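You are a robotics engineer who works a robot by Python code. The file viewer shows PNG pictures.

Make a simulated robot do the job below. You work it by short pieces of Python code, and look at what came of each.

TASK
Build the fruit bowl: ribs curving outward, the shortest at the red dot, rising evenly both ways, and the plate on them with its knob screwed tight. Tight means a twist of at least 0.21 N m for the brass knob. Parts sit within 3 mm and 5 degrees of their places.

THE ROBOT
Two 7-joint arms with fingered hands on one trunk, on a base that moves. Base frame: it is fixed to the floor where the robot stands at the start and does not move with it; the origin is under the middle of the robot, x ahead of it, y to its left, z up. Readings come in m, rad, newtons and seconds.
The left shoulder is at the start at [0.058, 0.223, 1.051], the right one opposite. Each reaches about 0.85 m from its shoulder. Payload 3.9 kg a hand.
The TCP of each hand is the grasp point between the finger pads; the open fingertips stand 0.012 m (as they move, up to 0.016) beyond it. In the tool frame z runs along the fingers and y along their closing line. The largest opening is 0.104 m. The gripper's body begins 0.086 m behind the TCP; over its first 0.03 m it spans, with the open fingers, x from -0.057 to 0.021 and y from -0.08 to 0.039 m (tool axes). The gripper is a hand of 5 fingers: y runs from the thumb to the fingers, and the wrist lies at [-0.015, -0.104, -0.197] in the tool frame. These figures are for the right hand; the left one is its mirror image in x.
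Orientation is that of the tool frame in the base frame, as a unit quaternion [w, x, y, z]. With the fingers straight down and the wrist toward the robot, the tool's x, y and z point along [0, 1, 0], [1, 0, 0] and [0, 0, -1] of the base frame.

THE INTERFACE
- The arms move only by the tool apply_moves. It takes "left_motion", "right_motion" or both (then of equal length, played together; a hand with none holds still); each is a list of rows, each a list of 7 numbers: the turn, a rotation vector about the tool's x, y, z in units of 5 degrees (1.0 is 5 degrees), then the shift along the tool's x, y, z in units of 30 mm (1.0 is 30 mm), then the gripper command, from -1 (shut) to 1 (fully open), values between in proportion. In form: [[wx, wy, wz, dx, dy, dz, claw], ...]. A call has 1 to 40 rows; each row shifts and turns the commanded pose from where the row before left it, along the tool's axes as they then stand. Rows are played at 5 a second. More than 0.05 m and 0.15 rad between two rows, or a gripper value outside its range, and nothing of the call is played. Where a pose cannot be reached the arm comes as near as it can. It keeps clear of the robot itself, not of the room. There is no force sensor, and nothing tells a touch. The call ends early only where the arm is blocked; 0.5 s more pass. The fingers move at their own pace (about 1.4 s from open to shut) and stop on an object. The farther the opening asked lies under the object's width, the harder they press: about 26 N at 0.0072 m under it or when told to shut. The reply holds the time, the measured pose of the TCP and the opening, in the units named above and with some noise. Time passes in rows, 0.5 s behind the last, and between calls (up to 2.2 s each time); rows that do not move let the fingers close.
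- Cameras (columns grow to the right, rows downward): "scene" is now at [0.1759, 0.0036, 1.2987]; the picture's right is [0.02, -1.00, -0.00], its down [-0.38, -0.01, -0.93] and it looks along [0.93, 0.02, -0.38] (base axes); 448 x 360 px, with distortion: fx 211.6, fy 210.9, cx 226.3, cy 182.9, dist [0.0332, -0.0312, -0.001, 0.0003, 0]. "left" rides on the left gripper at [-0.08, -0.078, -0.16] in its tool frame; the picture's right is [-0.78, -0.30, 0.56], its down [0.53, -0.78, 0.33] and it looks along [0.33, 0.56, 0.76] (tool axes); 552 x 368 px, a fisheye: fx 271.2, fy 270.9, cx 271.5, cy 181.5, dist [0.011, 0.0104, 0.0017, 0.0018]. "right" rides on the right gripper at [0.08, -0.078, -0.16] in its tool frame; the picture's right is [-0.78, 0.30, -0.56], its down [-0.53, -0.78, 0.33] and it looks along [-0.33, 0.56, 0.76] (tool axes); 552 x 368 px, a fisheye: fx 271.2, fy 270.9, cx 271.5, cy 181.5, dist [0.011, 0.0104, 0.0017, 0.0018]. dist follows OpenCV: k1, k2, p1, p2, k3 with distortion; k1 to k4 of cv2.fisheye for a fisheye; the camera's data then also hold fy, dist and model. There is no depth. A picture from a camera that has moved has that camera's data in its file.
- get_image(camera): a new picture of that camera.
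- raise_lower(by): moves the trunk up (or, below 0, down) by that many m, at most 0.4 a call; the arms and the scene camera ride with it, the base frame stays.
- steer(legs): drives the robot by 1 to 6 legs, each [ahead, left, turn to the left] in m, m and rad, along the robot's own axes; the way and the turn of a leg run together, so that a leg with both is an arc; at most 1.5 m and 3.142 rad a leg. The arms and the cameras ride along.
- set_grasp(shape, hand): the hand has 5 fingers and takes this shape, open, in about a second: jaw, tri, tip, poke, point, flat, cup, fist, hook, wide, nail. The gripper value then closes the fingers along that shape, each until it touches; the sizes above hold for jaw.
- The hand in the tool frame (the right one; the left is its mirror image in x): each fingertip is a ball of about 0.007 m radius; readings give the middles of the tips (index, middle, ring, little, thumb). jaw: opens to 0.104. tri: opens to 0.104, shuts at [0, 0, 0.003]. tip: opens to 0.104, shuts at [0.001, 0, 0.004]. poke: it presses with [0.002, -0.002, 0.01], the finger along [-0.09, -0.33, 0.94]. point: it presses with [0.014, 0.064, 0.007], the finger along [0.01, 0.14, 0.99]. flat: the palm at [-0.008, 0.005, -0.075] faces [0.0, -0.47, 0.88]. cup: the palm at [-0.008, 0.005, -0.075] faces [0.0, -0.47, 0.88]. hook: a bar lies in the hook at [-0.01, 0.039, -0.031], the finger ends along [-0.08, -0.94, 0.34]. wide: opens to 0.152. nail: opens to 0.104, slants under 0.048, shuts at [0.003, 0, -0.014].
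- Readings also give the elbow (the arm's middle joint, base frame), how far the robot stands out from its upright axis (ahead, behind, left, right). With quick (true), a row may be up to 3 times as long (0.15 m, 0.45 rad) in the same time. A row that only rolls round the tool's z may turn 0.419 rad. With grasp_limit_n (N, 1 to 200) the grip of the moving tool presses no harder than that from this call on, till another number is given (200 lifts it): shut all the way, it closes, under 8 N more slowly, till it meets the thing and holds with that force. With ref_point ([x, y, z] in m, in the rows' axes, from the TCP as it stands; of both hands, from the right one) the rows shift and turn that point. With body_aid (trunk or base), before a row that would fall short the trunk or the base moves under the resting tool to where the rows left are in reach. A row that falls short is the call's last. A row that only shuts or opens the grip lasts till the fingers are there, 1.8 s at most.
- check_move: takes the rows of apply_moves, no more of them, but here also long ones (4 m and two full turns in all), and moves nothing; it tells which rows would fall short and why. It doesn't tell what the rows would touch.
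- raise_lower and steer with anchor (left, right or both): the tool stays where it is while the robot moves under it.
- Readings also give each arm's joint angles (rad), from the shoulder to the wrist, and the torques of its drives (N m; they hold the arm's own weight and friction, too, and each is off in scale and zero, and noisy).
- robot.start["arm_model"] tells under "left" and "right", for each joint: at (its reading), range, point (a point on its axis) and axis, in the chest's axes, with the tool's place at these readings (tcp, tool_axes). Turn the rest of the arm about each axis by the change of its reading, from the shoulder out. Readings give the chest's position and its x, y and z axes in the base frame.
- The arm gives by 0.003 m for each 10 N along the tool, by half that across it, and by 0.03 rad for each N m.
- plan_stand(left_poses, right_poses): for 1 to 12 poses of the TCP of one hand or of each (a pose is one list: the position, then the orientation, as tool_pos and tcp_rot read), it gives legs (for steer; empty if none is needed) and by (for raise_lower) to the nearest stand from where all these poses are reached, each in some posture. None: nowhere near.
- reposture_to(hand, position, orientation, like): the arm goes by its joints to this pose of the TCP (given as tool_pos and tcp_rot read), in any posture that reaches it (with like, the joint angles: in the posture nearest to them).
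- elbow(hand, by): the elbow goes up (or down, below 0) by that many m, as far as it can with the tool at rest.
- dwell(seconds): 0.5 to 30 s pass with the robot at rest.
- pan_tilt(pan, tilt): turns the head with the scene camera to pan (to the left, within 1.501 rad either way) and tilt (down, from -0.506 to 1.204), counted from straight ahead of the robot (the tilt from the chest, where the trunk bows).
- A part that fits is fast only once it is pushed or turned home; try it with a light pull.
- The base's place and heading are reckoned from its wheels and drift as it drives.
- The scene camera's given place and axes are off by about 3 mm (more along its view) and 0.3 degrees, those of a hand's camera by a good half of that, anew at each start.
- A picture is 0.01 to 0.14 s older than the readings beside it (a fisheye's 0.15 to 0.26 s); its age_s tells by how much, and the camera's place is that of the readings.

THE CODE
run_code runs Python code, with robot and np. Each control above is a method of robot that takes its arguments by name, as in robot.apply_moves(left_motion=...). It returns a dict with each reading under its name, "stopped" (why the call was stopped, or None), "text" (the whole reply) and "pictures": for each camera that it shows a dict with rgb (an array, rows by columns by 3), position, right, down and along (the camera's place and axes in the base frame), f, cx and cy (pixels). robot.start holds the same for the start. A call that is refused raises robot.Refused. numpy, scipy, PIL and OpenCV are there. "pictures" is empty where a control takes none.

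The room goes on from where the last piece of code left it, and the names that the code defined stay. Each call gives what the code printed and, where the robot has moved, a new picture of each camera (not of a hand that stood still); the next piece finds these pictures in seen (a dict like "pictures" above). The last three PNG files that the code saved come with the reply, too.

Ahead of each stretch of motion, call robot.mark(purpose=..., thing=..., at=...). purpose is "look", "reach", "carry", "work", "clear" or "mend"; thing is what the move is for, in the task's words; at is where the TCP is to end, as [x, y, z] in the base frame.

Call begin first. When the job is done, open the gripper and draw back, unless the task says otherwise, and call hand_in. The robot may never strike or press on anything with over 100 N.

Request:
begin()

```text
The code runs in /workdir/runs/start0.
clock: 0.0
left_tool_pos: [0.4249, 0.3444, 1.0465]
left_tcp_rot: [-0.001, 0.707, 0.707, 0.0]
left_width: 0.1036
left_shape: jaw
left_fingertips: [[-0.0055, 0.058, 0.003], [0.0113, 0.0586, 0.0041], [0.0286, 0.0603, 0.0002], [0.0426, 0.0565, -0.0185], [0.0001, -0.0598, 0.0019]]
left_joint angles: [1.353, 1.112, -0.321, 2.084, 1.339, -1.983, 0.658]
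left_joint torques: [8.81, 3.03, 4.75, -0.25, -0.44, 0.5, -0.12]
left_elbow: [0.2027, 0.5132, 1.0121]
right_tool_pos: [0.4334, -0.0525, 1.0874]
right_tcp_rot: [0.0, 0.708, 0.707, -0.001]
right_width: 0.1037
right_shape: jaw
right_fingertips: [[0.0055, 0.0574, 0.0028], [-0.0104, 0.0589, 0.0037], [-0.028, 0.0589, 0.0004], [-0.043, 0.0566, -0.0188], [0.0002, -0.059, 0.002]]
right_joint angles: [2.253, 0.489, -1.337, 1.941, -1.618, 1.772, -1.707]
right_joint torques: [11.12, -0.13, 5.53, -2.9, -0.94, -0.23, 0.02]
right_elbow: [0.3181, -0.3594, 1.2032]
trunk travel left (down, up): [-0.175, 0.216]
robot x, y, heading: [0.0002, -0.0002, -0.001]
stands out: [0.51, 0.424, 0.595, 0.425]
chest position: [0.0206, 0.0018, 1.0558]
chest axes: [[0.9858, -0.0002, -0.168], [0.0, 1.0, -0.0012], [0.168, 0.0012, 0.9858]]
head pan, tilt: [0.021, 0.22]
at 0 s; pictures: scene, right, left
```

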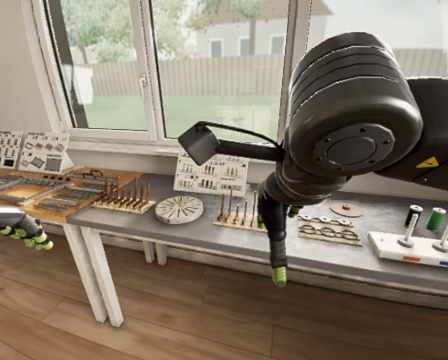

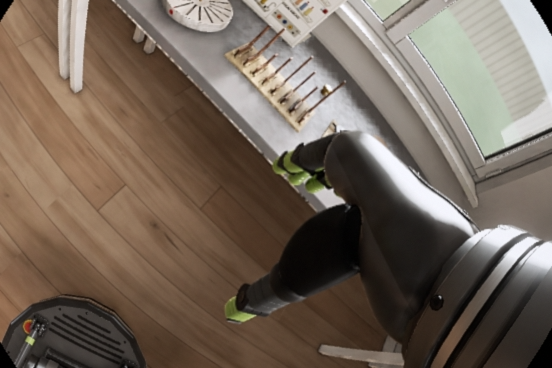

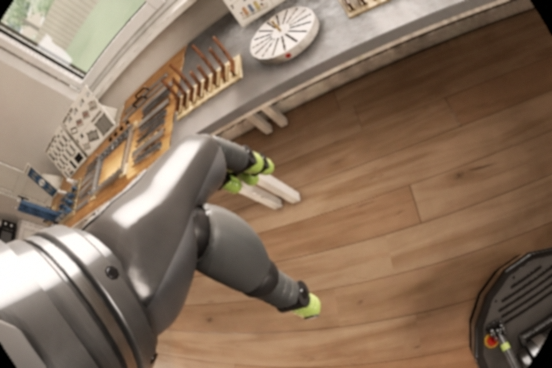

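```python
import numpy as np, cv2
from PIL import Image
S=robot.start
print(S.keys())
for k,v in S.items():
    if k not in('pictures','text'): print(k, v)
for n,p in S['pictures'].items():
    print(n,{k:(v if k!='rgb' else v.shape) for k,v in p.items()})
def save(img,name,scale=3,box=None):
    im=img
    if box: im=im[box[1]:box[3],box[0]:box[2]]
    im=cv2.resize(im,None,fx=scale,fy=scale,interpolation=cv2.INTER_CUBIC)
    Image.fromarray(im).save(name)
save(S['pictures']['scene']['rgb'],'a.png',4,(60,130,448,300))
save(S['pictures']['right']['rgb'],'b.png',5,(140,0,400,200))
save(S['pictures']['left']['rgb'],'c.png',5,(130,0,400,140))
```

```text
dict_keys(['stopped', 'text', 'clock', 'left_tool_pos', 'left_tcp_rot', 'left_width', 'left_shape', 'left_fingertips', 'left_joint angles', 'left_joint torques', 'left_elbow', 'right_tool_pos', 'right_tcp_rot', 'right_width', 'right_shape', 'right_fingertips', 'right_joint angles', 'right_joint torques', 'right_elbow', 'trunk travel left (down, up)', 'robot x, y, heading', 'stands out', 'chest position', 'chest axes', 'head pan, tilt', 'pictures', 'arm_model'])
stopped None
clock 0.0
left_tool_pos [0.4249, 0.3444, 1.0465]
left_tcp_rot [-0.001, 0.707, 0.707, 0.0]
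left_width 0.1036
left_shape jaw
left_fingertips [[-0.0055, 0.058, 0.003], [0.0113, 0.0586, 0.0041], [0.0286, 0.0603, 0.0002], [0.0426, 0.0565, -0.0185], [0.0001, -0.0598, 0.0019]]
left_joint angles [1.353, 1.112, -0.321, 2.084, 1.339, -1.983, 0.658]
left_joint torques [8.81, 3.03, 4.75, -0.25, -0.44, 0.5, -0.12]
left_elbow [0.2027, 0.5132, 1.0121]
right_tool_pos [0.4334, -0.0525, 1.0874]
right_tcp_rot [0.0, 0.708, 0.707, -0.001]
right_width 0.1037
right_shape jaw
right_fingertips [[0.0055, 0.0574, 0.0028], [-0.0104, 0.0589, 0.0037], [-0.028, 0.0589, 0.0004], [-0.043, 0.0566, -0.0188], [0.0002, -0.059, 0.002]]
right_joint angles [2.253, 0.489, -1.337, 1.941, -1.618, 1.772, -1.707]
right_joint torques [11.12, -0.13, 5.53, -2.9, -0.94, -0.23, 0.02]
right_elbow [0.3181, -0.3594, 1.2032]
trunk travel left (down, up) [-0.175, 0.216]
robot x, y, heading [0.0002, -0.0002, -0.001]
stands out [0.51, 0.424, 0.595, 0.425]
chest position [0.0206, 0.0018, 1.0558]
chest axes [[0.9858, -0.0002, -0.168], [0.0, 1.0, -0.0012], [0.168, 0.0012, 0.9858]]
head pan, tilt [0.021, 0.22]
arm_model {'left': {'at': [1.35246, 1.11265, -0.32027, 2.08375, 1.33867, -1.982, 0.65869], 'range': [[-1.15192, 2.96706], [-0.40143, 2.56563], [-2.56563, 2.56563], [0.03491, 2.51327], [-2.86234, 2.86234], [-2.00713, 2.00713], [-3.00197, 3.00197]], 'point': [[0.0383, 0.1522, 0.0006], [0.0383, 0.2217, 0.0007], [0.0808, 0.3099, -0.0085], [0.1894, 0.5128, -0.0128], [0.2216, 0.4727, 0.0716], [0.264, 0.357, 0.2362], [0.304, 0.3571, 0.1985]], 'axis': [[0.0002, -1.0, -0.0012], [0.2151, -0.0012, 0.9766], [-0.4317, -0.8971, 0.0941], [0.7637, -0.419, -0.4911], [-0.2064, 0.5624, -0.8007], [-0.4197, -0.7901, -0.4468], [-0.7278, -0.0013, 0.6858]], 'slides': [False, False, False, False, False, False, False], 'tcp': [0.4002, 0.3423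, 0.0594], 'tool_axes': [[-0.0002, 1.0, 0.0016], [0.9857, -0.0001, 0.1685], [0.1685, 0.0016, -0.9857]]}, 'right': {'at': [2.25357, 0.48869, -1.33762, 1.94011, -1.6174, 1.77186, -1.70746], 'range': [[-1.15192, 2.96706], [-0.40143, 2.56563], [-2.56563, 2.56563], [0.03491, 2.51327], [-2.86234, 2.86234], [-2.00713, 2.00713], [-3.00197, 3.00197]], 'point': [[0.0384, -0.1549, 0.0002], [0.0384, -0.2244, 0.0002], [0.1057, -0.2705, 0.055], [0.2667, -0.3611, 0.1922], [0.2758, -0.2698, 0.2288], [0.2648, -0.0703, 0.2773], [0.3049, -0.0702, 0.2396]], 'axis': [[0.0002, -1.0, -0.0012], [0.6321, 0.0011, -0.7749], [0.6843, -0.4699, 0.5576], [-0.699, -0.2051, 0.685], [-0.0534, 0.9703, 0.2359], [-0.6798, 0.1377, -0.7204], [0.7274, 0.0012, -0.6862]], 'slides': [False, False, False, False, False, False, False], 'tcp': [0.4009, -0.055, 0.1005], 'tool_axes': [[0.0002, 1.0, 0.0019], [0.9858, -0.0005, 0.168], [0.168, 0.0019, -0.9858]]}}
scene {'position': array([0.1759, 0.0036, 1.2987]), 'right': array([ 0.0211, -0.9998, -0.0023]), 'down': array([-0.3792, -0.0058, -0.9253]), 'along': array([ 0.9251,  0.0204, -0.3792]), 'f': 211.6, 'cx': 226.3, 'cy': 182.9, 'fy': 210.9, 'dist': array([ 0.0332, -0.0312, -0.001 ,  0.0003,  0.    ]), 'model': 'radial', 'age_s': 0.041, 'rgb': (360, 448, 3)}
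right {'position': array([0.3561, 0.0275, 1.2482]), 'right': array([ 0.2965, -0.775 ,  0.5582]), 'down': array([-0.7771, -0.5355, -0.3308]), 'along': array([ 0.5552, -0.3356, -0.761 ]), 'f': 271.2, 'cx': 271.5, 'cy': 181.5, 'fy': 270.9, 'dist': array([0.011 , 0.0104, 0.0017, 0.0018]), 'model': 'fisheye', 'age_s': 0.202, 'rgb': (368, 552, 3)}
left {'position': array([0.3489, 0.2657, 1.2054]), 'right': array([-0.2954, -0.7769, -0.556 ]), 'down': array([-0.7766,  0.5343, -0.3338]), 'along': array([ 0.5564,  0.3332, -0.7612]), 'f': 271.2, 'cx': 271.5, 'cy': 181.5, 'fy': 270.9, 'dist': array([0.011 , 0.0104, 0.0017, 0.0018]), 'model': 'fisheye', 'age_s': 0.179, 'rgb': (368, 552, 3)}
at 0 s; pictures: a.png, b.png, c.png
```

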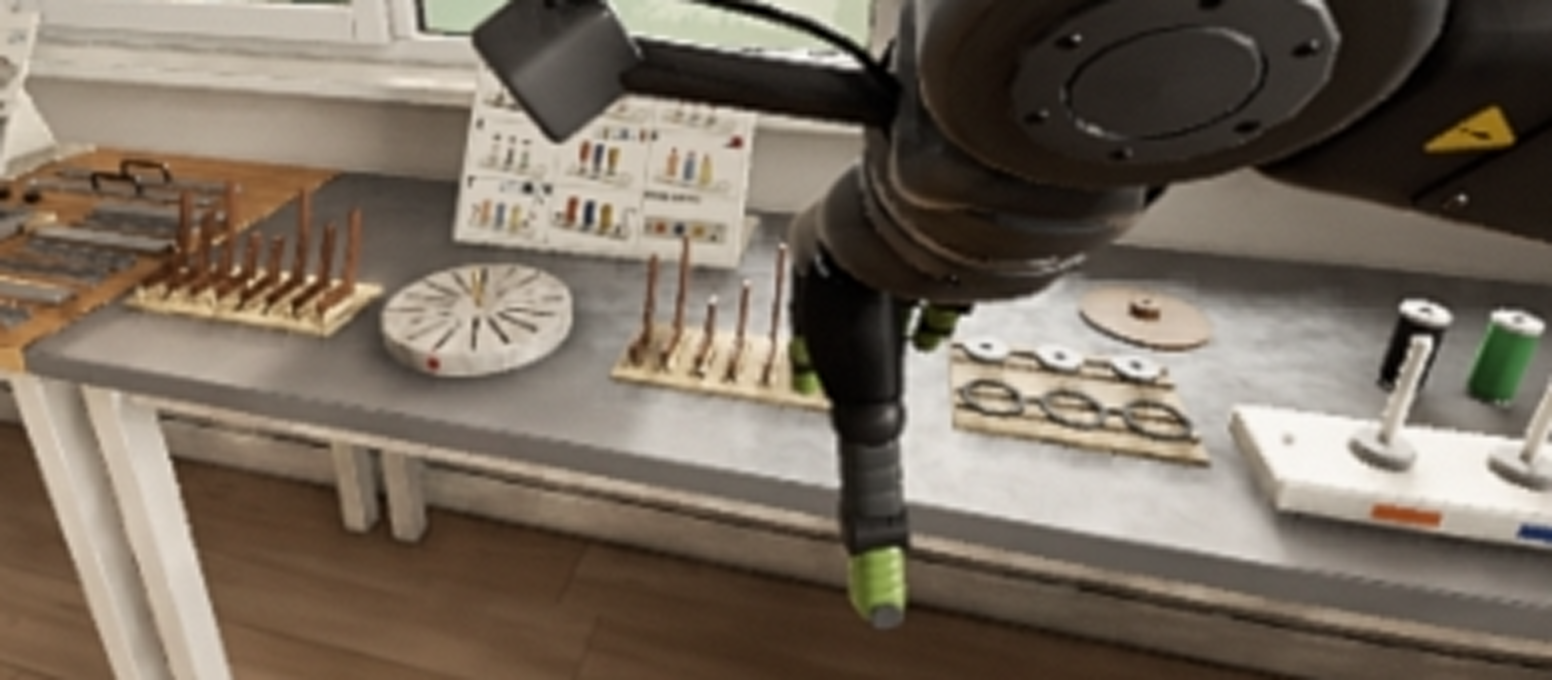

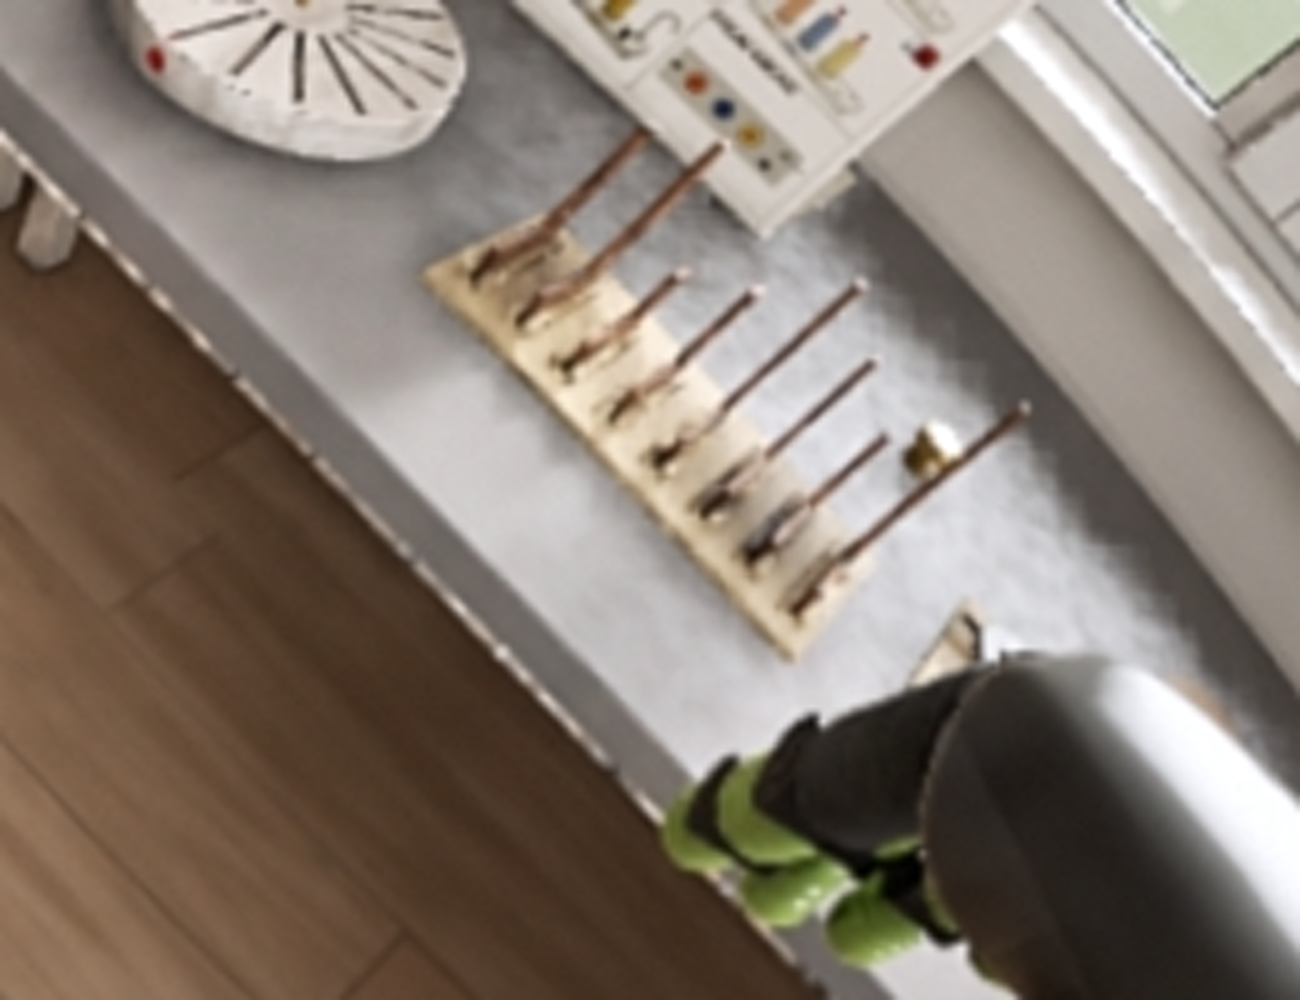

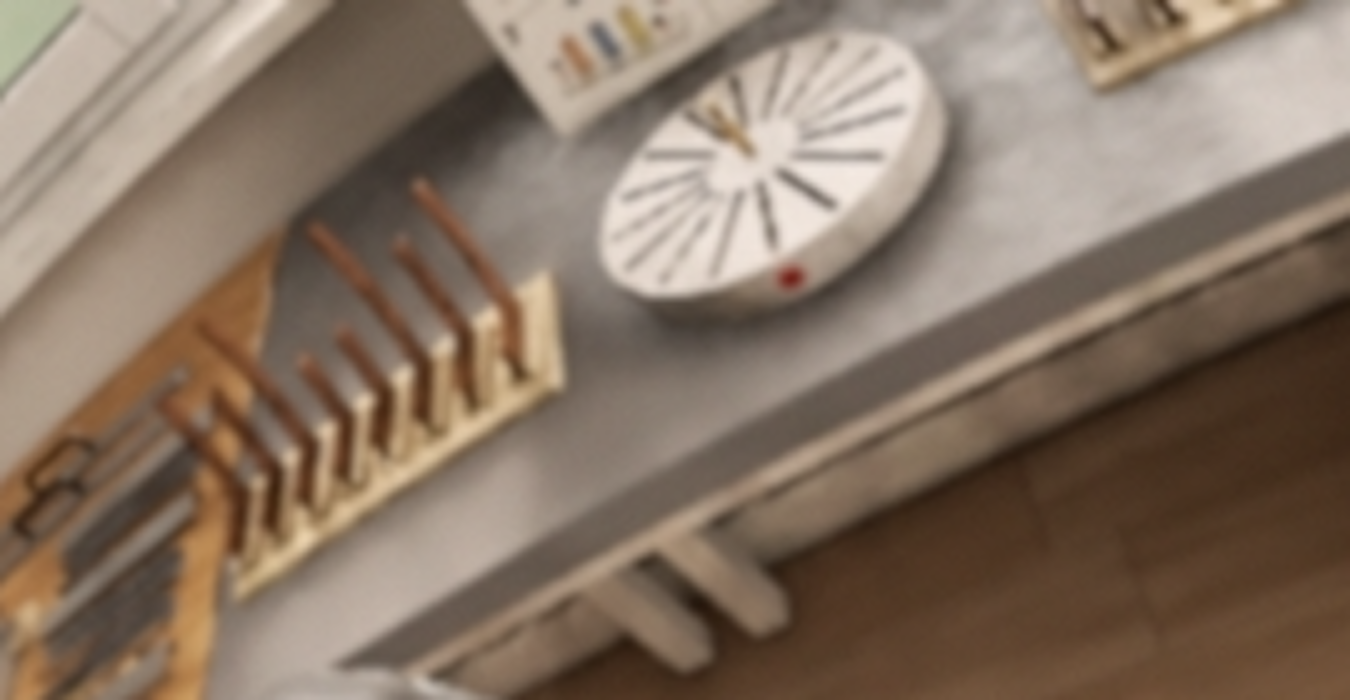

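```python
from scipy.spatial.transform import Rotation as Rot
from scipy.optimize import least_squares
def camR(p): return np.array([p['right'],p['down'],p['along']]).T
def Kof(p): return np.array([[p['f'],0,p['cx']],[0,p['fy'],p['cy']],[0,0,1.]])
def ray(p,uv):
    uv=np.array(uv,float).reshape(-1,1,2)
    if p['model']=='fisheye':
        x=(uv[:,0,0]-p['cx'])/p['f']; y=(uv[:,0,1]-p['cy'])/p['fy']
        td=np.hypot(x,y); t=td.copy(); k=p['dist']
        for i in range(20):
            t=td/(1+k[0]*t**2+k[1]*t**4+k[2]*t**6+k[3]*t**8)
        s=np.sin(t)/np.maximum(td,1e-9)
        d=np.stack([x*s,y*s,np.cos(t)],1)
    else:
        n=cv2.undistortPointsIter(uv,Kof(p),np.array(p['dist']),None,None,(3,50,1e-9))[:,0]
        d=np.c_[n,np.ones(len(n))]; d/=np.linalg.norm(d,axis=1)[:,None]
    d=d@camR(p).T
    d/=np.linalg.norm(d,axis=1)[:,None]
    return d[0] if len(d)==1 else d
def proj(p,X):
    X=np.array(X,float); one=X.ndim==1; X=X.reshape(-1,3)
    c=(X-p['position'])@camR(p)
    k=p['dist']
    if p['model']=='fisheye':
        r=np.hypot(c[:,0],c[:,1]); t=np.arctan2(r,c[:,2])
        td=t*(1+k[0]*t**2+k[1]*t**4+k[2]*t**6+k[3]*t**8)
        s=td/np.maximum(r,1e-12)
        u=np.c_[p['f']*c[:,0]*s+p['cx'],p['fy']*c[:,1]*s+p['cy']]
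    else:
        x=c[:,0]/c[:,2]; y=c[:,1]/c[:,2]; r2=x*x+y*y
        g=1+k[0]*r2+k[1]*r2**2+k[4]*r2**3
        xd=x*g+2*k[2]*x*y+k[3]*(r2+2*x*x); yd=y*g+k[2]*(r2+2*y*y)+2*k[3]*x*y
        u=np.c_[p['f']*xd+p['cx'],p['fy']*yd+p['cy']]
    return u[0] if one else u
def onz(p,uv,z):
    d=ray(p,uv); t=(z-p['position'][2])/d[...,2]
    return p['position']+d*np.asarray(t)[...,None]
def tri(obs):
    A=np.zeros((3,3));b=np.zeros(3)
    for p,uv in obs:
        d=ray(p,uv);M=np.eye(3)-np.outer(d,d);A+=M;b+=M@p['position']
    X=np.linalg.solve(A,b)
    return X,[np.round(proj(p,X)-np.array(uv),1) for p,uv in obs]
np.set_printoptions(precision=4,suppress=True,linewidth=160)
P0=S['pictures']
def px(x,y,sc,box): return ((x+.5)/sc-.5+box[0],(y+.5)/sc-.5+box[1])
a=lambda x,y:(P0['scene'],px(x,y,4,(60,130)))
b=lambda x,y:(P0['right'],px(x,y,5,(140,0)))
c=lambda x,y:(P0['left'],px(x,y,5,(130,0)))
print('dot',tri([a(433,363),b(155,58),c(791,277)]))
print('center',tri([a(479,306),b(303,2),c(750,152)]))
print('rackR corner',tri([a(612,376),b(425,275),c(1097,88)]))
print('rackL corner',tri([a(328,333),c(563,388)]))
print('rackL corner',tri([a(128,303),c(240,598)]))
print('rib',tri([a(686,239),b(722,147)]))
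print('rib',tri([a(712,300),b(682,273)]))
print('ribL',tri([a(356,211),c(420,182)]))
for nm,o in dict(plate=a(1145,318),knob=b(930,455),rr=b(795,660),edge1=a(30,355),edge2=a(1500,600),back1=a(340,175),back2=a(1500,280)).items():
    print(nm,onz(*o,0.74))
```

```text
dot (array([0.9527, 0.2744, 0.8001]), [array([-0.4,  0.8]), array([0.2, 0.2]), array([-0.7, -1.1])])
center (array([1.0626, 0.2481, 0.8118]), [array([-0.2,  0.4]), array([0.1, 0.3]), array([-0.5, -0.6])])
rackR corner (array([0.9541, 0.082 , 0.7836]), [array([-0.4,  1. ]), array([ 0.5, -0.1]), array([-0.6, -1.1])])
rackL corner (array([1.0279, 0.4181, 0.7898]), [array([-0.2,  1.1]), array([-1. , -1.4])])
rackL corner (array([1.09  , 0.6881, 0.7959]), [array([-0.1,  0.6]), array([-0.6, -0.7])])
rib (array([0.9998, 0.0025, 0.9302]), [array([-0.3,  0.2]), array([0.6, 0. ])])
rib (array([ 0.9829, -0.0255,  0.8659]), [array([-0.4,  0.2]), array([0.7, 0.1])])
ribL (array([1.1363, 0.4077, 0.9018]), [array([0.1, 0.6]), array([-0.8, -0.7])])
plate [ 1.1805 -0.607   0.74  ]
knob [ 1.2158 -0.2706  0.74  ]
rr [ 0.9338 -0.2209  0.74  ]
edge1 [1.0635 0.8071 0.74  ]
edge2 [ 0.7081 -0.6671  0.74  ]
back1 [1.7251 0.6754 0.74  ]
back2 [ 1.2988 -1.175   0.74  ]
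at 0 s; pictures: none, as the robot has not moved
```

```python
for z in (0.2,0.3):
    print(z,[onz(P0['right'],uv,z)[:2] for uv in [(147,366),(130,335),(100,305),(60,296),(20,310)]])
    print(z,[onz(P0['left'],uv,z)[:2] for uv in [(472,350),(472,310),(490,275),(530,252)]])
for nm,o in dict(plate=a(1145,318),knob=b(930,465),rr=b(795,660),edge1=a(30,350),edge2=a(1500,598),edge3=a(700,465),back1=a(340,175),back2=a(1500,280),cardL=a(455,240),cardR=a(738,268)).items():
    print(nm,onz(*o,0.782))
AM=S['arm_model']
def fk(h,q,full=False):
    m=AM[h];T=np.eye(4);pts=[];axs=[]
    for i in range(7):
        p=np.array(m['point'][i]);ax=np.array(m['axis'][i]);ax=ax/np.linalg.norm(ax)
        pts.append(T[:3,:3]@p+T[:3,3]);axs.append(T[:3,:3]@ax)
        K=np.array([[0,-ax[2],ax[1]],[ax[2],0,-ax[0]],[-ax[1],ax[0],0]]);th=q[i]-m['at'][i]
        R=np.eye(3)+np.sin(th)*K+(1-np.cos(th))*K@K
        M=np.eye(4);M[:3,:3]=R;M[:3,3]=p-R@p;T=T@M
    pos=T[:3,:3]@np.array(m['tcp'])+T[:3,3];R=T[:3,:3]@np.array(m['tool_axes']).T
    return (pos,R,np.array(pts),np.array(axs)) if full else (pos,R)
def q2R(q): return Rot.from_quat([q[1],q[2],q[3],q[0]]).as_matrix()
def R2q(R):
    x,y,z,w=Rot.from_matrix(R).as_quat();return [w,x,y,z]
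Cp=np.array(S['chest position']);CR=np.array(S['chest axes']).T
for h in('left','right'):
    p,R,pts,ax=fk(h,S[h+'_joint angles'],True)
    print(h,Cp+CR@p,S[h+'_tool_pos'],'\n',CR@R,'\n',Cp+pts@CR.T)
```

```text
0.2 [array([ 0.1297, -0.2364]), array([ 0.2149, -0.1354]), array([0.2653, 0.0057]), array([0.2211, 0.1456]), array([0.1007, 0.2499])]
0.2 [array([0.0737, 0.2568]), array([0.1985, 0.2025]), array([0.27  , 0.0956]), array([ 0.2566, -0.0655])]
0.3 [array([ 0.1513, -0.2113]), array([ 0.2284, -0.1199]), array([0.274 , 0.0078]), array([0.234 , 0.1343]), array([0.125 , 0.2287])]
0.3 [array([0.1011, 0.2577]), array([0.2135, 0.2088]), array([0.2778, 0.1125]), array([ 0.2658, -0.0326])]
plate [ 1.105  -0.5611  0.782 ]
knob [ 1.1346 -0.2481  0.782 ]
rr [ 0.886  -0.2004  0.782 ]
edge1 [1.0074 0.7544 0.782 ]
edge2 [ 0.67   -0.6183  0.782 ]
edge3 [ 0.8171 -0.0126  0.782 ]
back1 [1.6086 0.6249 0.782 ]
back2 [ 1.2144 -1.0864  0.782 ]
cardL [1.3251 0.3452 0.782 ]
cardR [ 1.2363 -0.0718  0.782 ]
left [0.425  0.3439 1.0466] [0.4249, 0.3444, 1.0465] 
 [[ 0.0014  1.     -0.0005]
 [ 1.     -0.0014  0.0014]
 [ 0.0014 -0.0005 -1.    ]] 
 [[0.0585 0.154  1.0498]
 [0.0585 0.2235 1.0498]
 [0.0989 0.3116 1.0335]
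 [0.2054 0.5144 1.0107]
 [0.2513 0.4744 1.0886]
 [0.3206 0.3588 1.2438]
 [0.3537 0.3588 1.1999]]
right [ 0.4326 -0.0532  1.0875] [0.4334, -0.0525, 1.0874] 
 [[ 0.0004  1.      0.0005]
 [ 1.     -0.0004  0.001 ]
 [ 0.0009  0.0005 -1.    ]] 
 [[ 0.0585 -0.1531  1.0497]
 [ 0.0585 -0.2226  1.0498]
 [ 0.1341 -0.2687  1.0925]
 [ 0.3158 -0.3592  1.2007]
 [ 0.3309 -0.2679  1.2352]
 [ 0.3281 -0.0683  1.2846]
 [ 0.3613 -0.0683  1.2407]]
at 0 s; pictures: none, as the robot has not moved
```

```python
def ik(h,pos,R,q0,Cp,CR,iters=60,margin=0.03):
    lo,hi=np.array(AM[h]['range']).T; lo=lo+margin;hi=hi-margin
    pt=CR.T@(np.array(pos)-Cp);Rt=CR.T@R;q=np.clip(np.array(q0,float),lo,hi)
    for it in range(iters):
        p,Rc,pts,ax=fk(h,q,True)
        e=np.r_[pt-p,0.3*Rot.from_matrix(Rt@Rc.T).as_rotvec()]
        if np.linalg.norm(e)<3e-4:return q,True
        J=np.r_[np.cross(ax,p-pts).T,0.3*ax.T]
        act=np.ones(7,bool)
        for k in range(3):
            Ja=J*act
            dq=Ja.T@np.linalg.solve(Ja@Ja.T+1e-4*np.eye(6),e)
            bad=((q<=lo+1e-6)&(dq<0))|((q>=hi-1e-6)&(dq>0))
            if not bad.any():break
            act&=~bad
        m=np.abs(dq).max()
        if m>0.3:dq*=0.3/m
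        q=np.clip(q+dq,lo,hi)
    return q,False
def Rz(a): return Rot.from_euler('z',a,degrees=True).as_matrix()
R0=np.array([[0,1,0],[1,0,0],[0,0,-1.]]).T
def Rtool(psi,tilt=0): return Rz(psi)@R0@Rot.from_euler('y',tilt,degrees=True).as_matrix()
rng=np.random.default_rng(0)
def anyik(h,pos,R,Cp,CR,n=6):
    lo,hi=np.array(AM[h]['range']).T
    for i in range(n):
        q,ok=ik(h,pos,R,lo+(hi-lo)*(0.15+0.7*rng.random(7)),Cp,CR,40)
        if ok:return q
    return None
import time;t=time.time()
for dz in (0,0.2):
  Cp2=Cp+[0,0,dz];CR2=CR if dz==0 else np.eye(3)
  for D in (0.42,0.5):
    s=''
    for phi in range(-180,180,22):
        pos=[D+0.11*np.cos(np.radians(phi)),0.11*np.sin(np.radians(phi)),0.92]
        s+=' %d:'%phi+''.join(k if anyik('right',pos,Rtool(phi+o),Cp2,CR2) is not None else '-' for k,o in(('A',90),('B',-90)))
    print(dz,D,s)
    print('  rack',[''.join(k if anyik('right',[D+0.01,y,0.92],Rtool(o),Cp2,CR2) is not None else '-' for k,o in(('A',90),('B',-90))) for y in(-0.47,-0.33,-0.2,0.2)])
print(time.time()-t)
```

```text
0 0.42  -180:-B -158:-B -136:AB -114:AB -92:AB -70:A- -48:A- -26:AB -4:AB 18:AB 40:A- 62:AB 84:-B 106:A- 128:AB 150:AB 172:AB
  rack ['AB', 'AB', 'AB', 'A-']
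0 0.5  -180:AB -158:AB -136:AB -114:A- -92:AB -70:A- -48:A- -26:A- -4:A- 18:AB 40:-B 62:-B 84:-B 106:-B 128:-B 150:-B 172:AB
  rack ['AB', 'AB', 'AB', 'A-']
0.2 0.42  -180:-B -158:AB -136:AB -114:AB -92:AB -70:AB -48:AB -26:AB -4:AB 18:AB 40:AB 62:AB 84:AB 106:AB 128:AB 150:AB 172:AB
  rack ['AB', 'AB', 'A-', 'A-']
0.2 0.5  -180:-B -158:AB -136:AB -114:AB -92:AB -70:AB -48:A- -26:A- -4:A- 18:A- 40:-B 62:-B 84:-B 106:-B 128:AB 150:AB 172:AB
  rack ['AB', 'AB', 'AB', 'A-']
15.493621587753296
at 0 s; pictures: none, as the robot has not moved
```

```python
th=np.radians(-13.7);U=np.array([np.cos(th),np.sin(th),0]);V=np.array([-np.sin(th),np.cos(th),0])
C0=np.array([1.0626,0.2481,0.8118])
goal=C0-0.70*U
leg=(Rz(-np.degrees(th)/2)@goal)[:2]*(th/2)/np.sin(th/2)
print(goal,leg)
robot.mark(purpose="reach",thing="ribs in the racks",at=(goal*[1,1,0]+Rz(-13.7)@np.array(S['right_tool_pos'])).tolist())
r=robot.steer(legs=[[float(leg[0]),float(leg[1]),float(th)]])
print(r['text'])
```

```text
[0.3825 0.4139 0.8118] [0.3312 0.4576]
clock: 3.7
left_tool_pos: [0.8834, 0.6536, 1.0461]
left_tcp_rot: [-0.001, 0.787, 0.617, -0.002]
left_width: 0.1036
left_shape: jaw
left_fingertips: [[-0.0055, 0.058, 0.003], [0.0113, 0.0586, 0.0041], [0.0286, 0.0603, 0.0002], [0.0426, 0.0565, -0.0185], [0.0001, -0.0598, 0.0019]]
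left_joint angles: [1.353, 1.112, -0.321, 2.082, 1.339, -1.983, 0.658]
left_joint torques: [9.5, 2.97, 4.74, 0.02, -0.38, 0.43, -0.11]
left_elbow: [0.7077, 0.8682, 1.0125]
right_tool_pos: [0.7959, 0.2655, 1.0871]
right_tcp_rot: [0.0, 0.787, 0.617, -0.003]
right_width: 0.1037
right_shape: jaw
right_fingertips: [[0.0055, 0.0574, 0.0028], [-0.0104, 0.0589, 0.0037], [-0.028, 0.0589, 0.0004], [-0.043, 0.0566, -0.0188], [0.0002, -0.059, 0.002]]
right_joint angles: [2.253, 0.487, -1.339, 1.937, -1.616, 1.773, -1.709]
right_joint torques: [11.5, 0.57, 5.49, -2.44, -0.84, -0.21, -0.05]
right_elbow: [0.607, -0.0042, 1.2013]
trunk travel left (down, up): [-0.175, 0.216]
robot x, y, heading: [0.3892, 0.4197, -0.237]
stands out: [0.51, 0.424, 0.595, 0.424]
chest position: [0.4057, 0.4156, 1.0577]
chest axes: [[0.9571, -0.2361, -0.1683], [0.2392, 0.971, -0.0016], [0.1637, -0.0387, 0.9857]]
head pan, tilt: [0.021, 0.22]
at 4 s; pictures: scene, right, left
```

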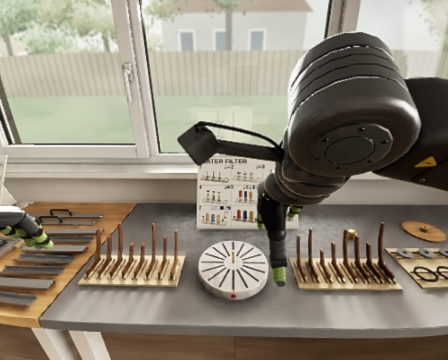

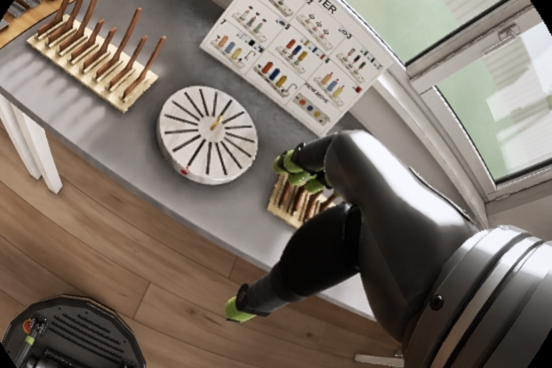

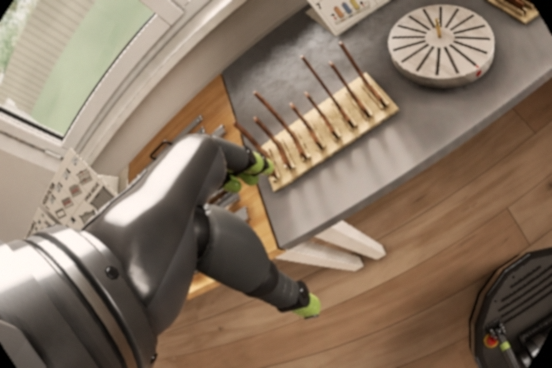

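```python
def snap(cam,n=6):
    ps=[];rs=[]
    for i in range(n):
        r=robot.get_image(camera=cam);ps.append(r['pictures'][cam]);rs.append(r)
    p=dict(ps[-1]);p['rgb']=np.mean([q['rgb'].astype(np.float32) for q in ps],0)
    for k in('position','right','down','along'):p[k]=np.mean([q[k] for q in ps],0)
    u_,_,vt=np.linalg.svd(camR(p));Rm=u_@vt;p['right'],p['down'],p['along']=Rm.T
    p['sd']=np.std([q['position'] for q in ps],0);p['r']=rs[-1]
    return p
def save(img,name,scale=3,box=None,gam=1.0):
    im=np.asarray(img,np.float32)
    if box: im=im[box[1]:box[3],box[0]:box[2]]
    im=cv2.resize(im,None,fx=scale,fy=scale,interpolation=cv2.INTER_CUBIC)
    im=255*(np.clip(im,0,255)/255)**gam
    Image.fromarray(im.astype(np.uint8)).save(name)
P1={c_:snap(c_) for c_ in('scene','right','left')}
print({k:v['sd'] for k,v in P1.items()}); print(P1['left']['r']['text'])
save(P1['scene']['rgb'],'a.png',5,(70,205,420,310))
save(P1['right']['rgb'],'b.png',6,(15,0,275,195))
save(P1['left']['rgb'],'c.png',6,(225,0,505,200))
```

```text
{'scene': array([0., 0., 0.]), 'right': array([0., 0., 0.]), 'left': array([0., 0., 0.])}
taken
at 4 s; pictures: a.png, b.png, c.png
```

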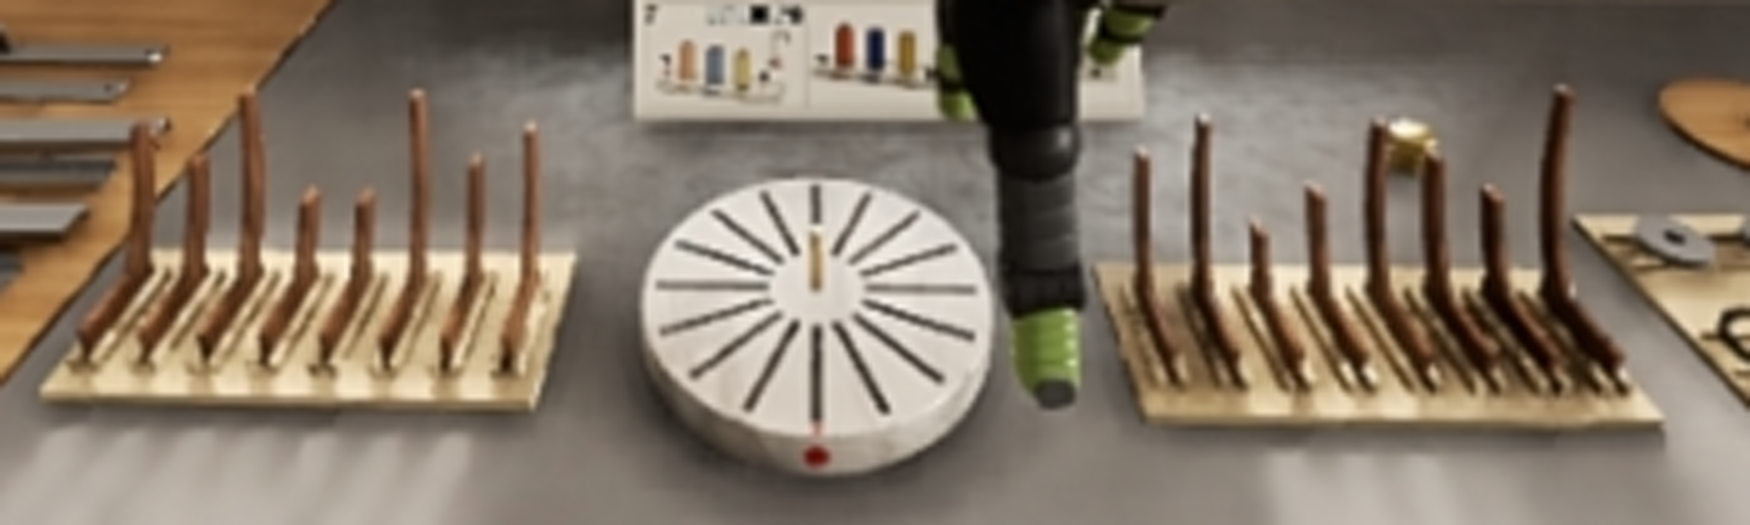

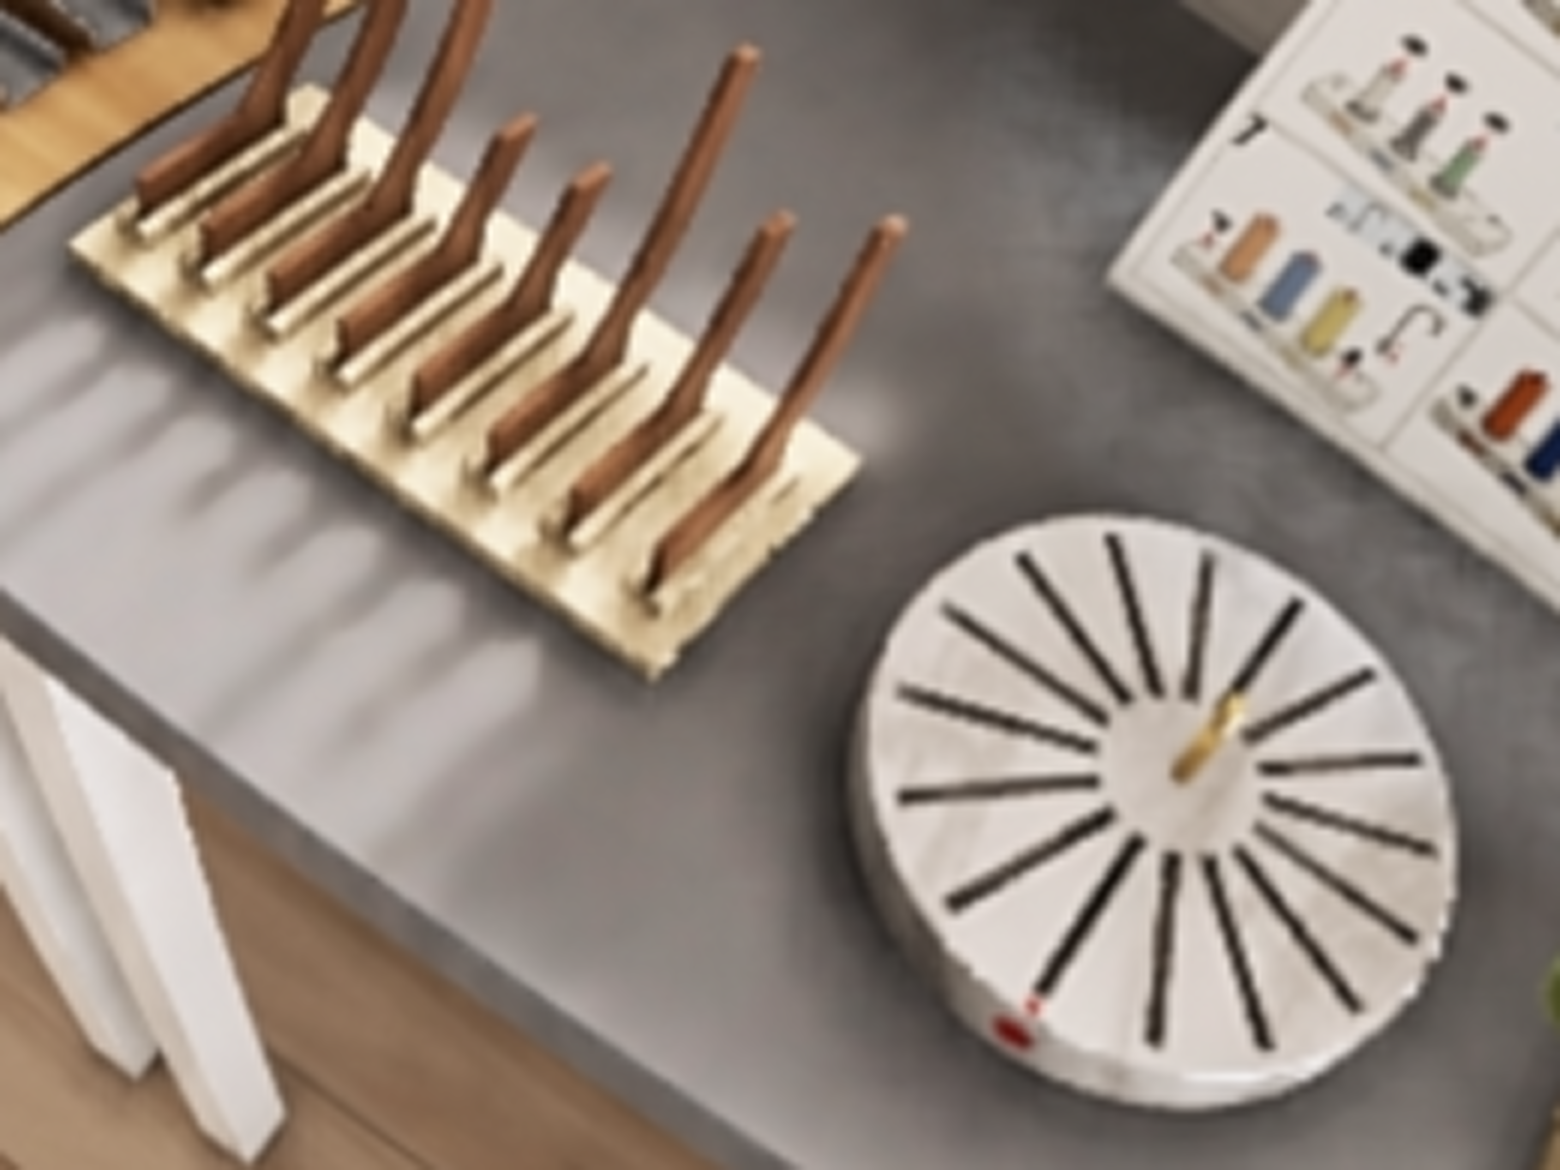

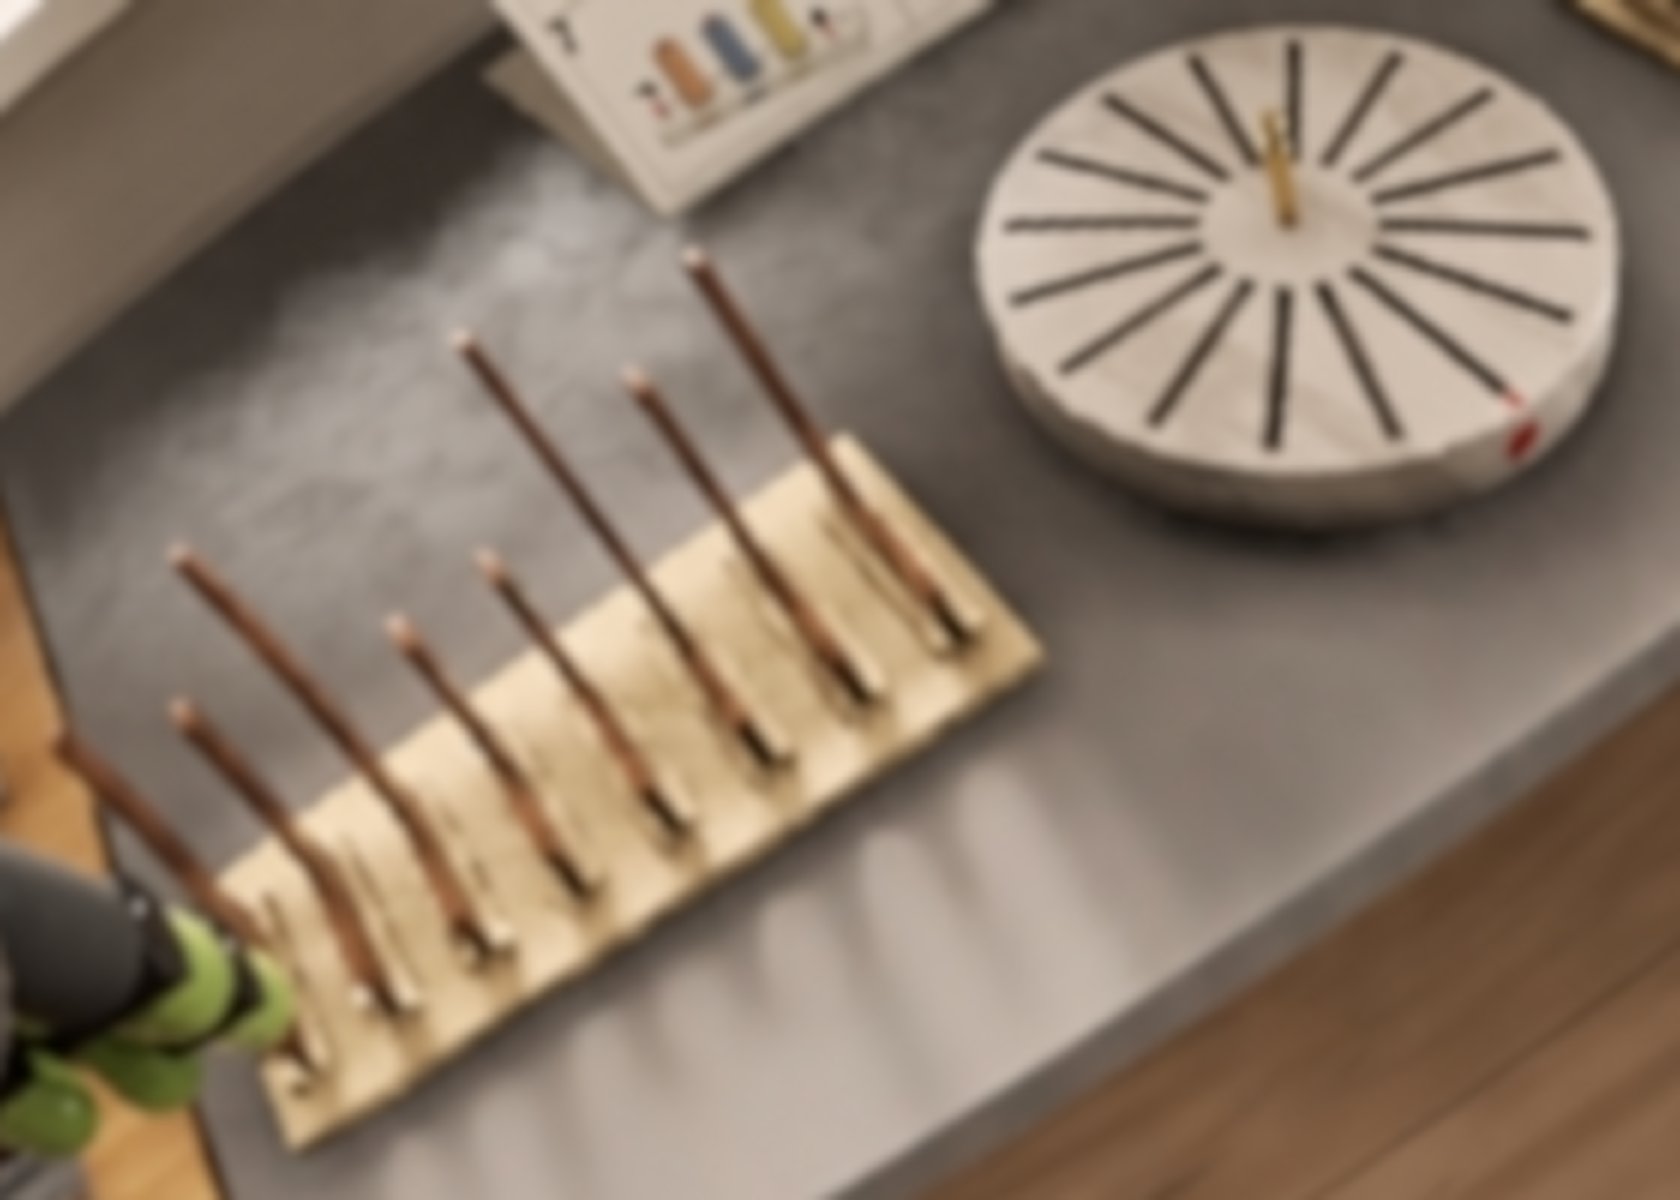

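```python
a=lambda x,y:(P1['scene'],px(x,y,5,(70,205)))
b=lambda x,y:(P1['right'],px(x,y,6,(15,0)))
c=lambda x,y:(P1['left'],px(x,y,6,(225,0)))
Xc,e=tri([a(816,288),b(1180,776),c(1289,224)]);print('stud base',Xc,e)
X,e=tri([a(816,232),b(1236,700),c(1270,110)]);print('stud top',X,e)
def uvz(X): return np.array([(X-Xc)@U,(X-Xc)@V,X[2]])
sl=[a(141,124),a(198,155),a(249,92),a(311,189),a(365,189),a(418,92),a(477,156),a(531,125)]
ll=[c(62,740),c(180,710),c(178,555),c(397,625),c(487,560),c(461,340),c(634,377),c(693,258)]
rl=[None,None,None,b(522,120),b(598,170),b(745,50),b(783,217),b(895,222)]
for i in range(8):
    X,e=tri([o for o in(sl[i],ll[i],rl[i]) if o]);print('L',i,uvz(X),e)
for nm,o in dict(c1=[a(533,405),b(655,680),c(1045,660)],c2=[a(576,255),b(862,458),c(845,435)],c3=[a(42,398),b(70,248),c(295,1148)],s0=[a(816,421),b(1042,993),c(1507,393)],s0i=[a(816,326),b(1140,838),c(1352,268)],f7=[a(511,340),b(657,548),c(940,605)]).items():
    X,e=tri(o);print(nm,uvz(X),e)
def sample(p,X):
    sh=X.shape[:-1];uv=proj(p,X.reshape(-1,3)).astype(np.float32).reshape(*sh,2)
    return cv2.remap(np.asarray(p['rgb'],np.float32),uv[...,0],uv[...,1],cv2.INTER_CUBIC)
def rect(p,O,ex,ey,xr,yr,res=0.0002):
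    xs=np.arange(xr[0],xr[1],res);ys=np.arange(yr[1],yr[0],-res)
    X=np.array(O)+xs[None,:,None]*np.array(ex)+ys[:,None,None]*np.array(ey)
    return sample(p,X)
def grid(im,xr,yr,res=0.0002,step=0.01):
    im=np.ascontiguousarray(np.clip(im,0,255).astype(np.uint8));ov=im.copy()
    for x in np.arange(np.ceil(xr[0]/step),np.floor(xr[1]/step)+1)*step:
        i=int(round((x-xr[0])/res));cv2.line(ov,(i,0),(i,im.shape[0]),(0,255,255),1);cv2.putText(im,'%d'%round(x*1000),(i+2,12),0,0.4,(0,0,255),1);cv2.putText(ov,'%d'%round(x*1000),(i+2,12),0,0.4,(0,0,255),1)
    for y in np.arange(np.ceil(yr[0]/step),np.floor(yr[1]/step)+1)*step:
        j=int(round((yr[1]-y)/res));cv2.line(ov,(0,j),(im.shape[1],j),(0,255,255),1);cv2.putText(im,'%d'%round(y*1000),(2,j-2),0,0.4,(0,0,255),1);cv2.putText(ov,'%d'%round(y*1000),(2,j-2),0,0.4,(0,0,255),1)
    return cv2.addWeighted(im,0.7,ov,0.3,0)
```

```text
stud base [1.0674 0.2496 0.8055] [array([-0.9,  1.4]), array([1. , 0.1]), array([-0.6, -1.7])]
stud top [1.0671 0.2503 0.8532] [array([-1. ,  0.7]), array([1.2, 0.9]), array([-0.6, -1. ])]
L 0 [0.0335 0.4268 0.9027] [array([-0.6,  1.3]), array([-1. , -1.9])]
L 1 [0.0341 0.3952 0.8801] [array([-0.4,  1. ]), array([-0.7, -1.5])]
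L 2 [0.0492 0.3623 0.9175] [array([-0.3,  1.1]), array([-1. , -1.7])]
L 3 [0.0297 0.3253 0.8568] [array([-0.6,  1.1]), array([-0.6, -1.7]), array([ 0.3, -0.1])]
L 4 [0.0305 0.2903 0.8558] [array([-0.5,  1.3]), array([-0.7, -1.8]), array([ 0.1, -0.2])]
L 5 [0.0474 0.2551 0.9184] [array([-1. ,  1.4]), array([-1. , -2.2]), array([0.8, 0.4])]
L 6 [0.0391 0.2192 0.8753] [array([-0.8,  1.4]), array([-1.1, -2.3]), array([0.5, 0.4])]
L 7 [0.0449 0.1835 0.8952] [array([-0.7,  1.5]), array([-1.2, -2.3]), array([0.5, 0.3])]
c1 [-0.0701  0.1654  0.7818] [array([-1. ,  1.4]), array([ 0.8, -0.4]), array([-0. , -1.5])]
c2 [0.0507 0.1642 0.7865] [array([-0.8,  1. ]), array([0.6, 0.3]), array([-0.5, -1.5])]
c3 [-0.0702  0.4521  0.7878] [array([-0.5, -0.1]), array([0.4, 0.2]), array([ 0.2, -0. ])]
s0 [-0.1004  0.001   0.8063] [array([-1. ,  1.6]), array([0.9, 0.3]), array([-0.6, -2. ])]
s0i [-0.0309  0.0002  0.8058] [array([-0.9,  1.2]), array([1.1, 0.1]), array([-0.4, -1.3])]
f7 [-0.0479  0.1845  0.8087] [array([-2. ,  1.4]), array([1.5, 1.2]), array([-0.7, -2.5])]
at 4 s; pictures: none, as the robot has not moved
```

```python
Z=np.array([0,0,1.])
O=Xc*[1,1,0]
xr=(-0.08,0.07);yr=(0.77,0.93)
ims=[grid(rect(P1['right'],O+v*V,U,Z,xr,yr,0.00025),xr,yr,0.00025) for v in(0.2551,0.2903,0.3253)]
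Image.fromarray(np.hstack(ims)).save('a.png')
xr=(-0.12,0.12)
ims=[grid(rect(P1[k],Xc,-V,U,xr,xr,0.0003),xr,xr,0.0003,0.02) for k in('right','left')]
Image.fromarray(np.hstack(ims)).save('b.png')
xr=(-0.09,0.08);yr=(0.77,0.94)
ims=[grid(rect(P1['scene'],O+v*V,U,Z,xr,yr,0.00025),xr,yr,0.00025) for v in(0.43,-0.43)]
Image.fromarray(np.hstack(ims)).save('c.png')
```

```text
at 4 s; pictures: a.png, b.png, c.png
```

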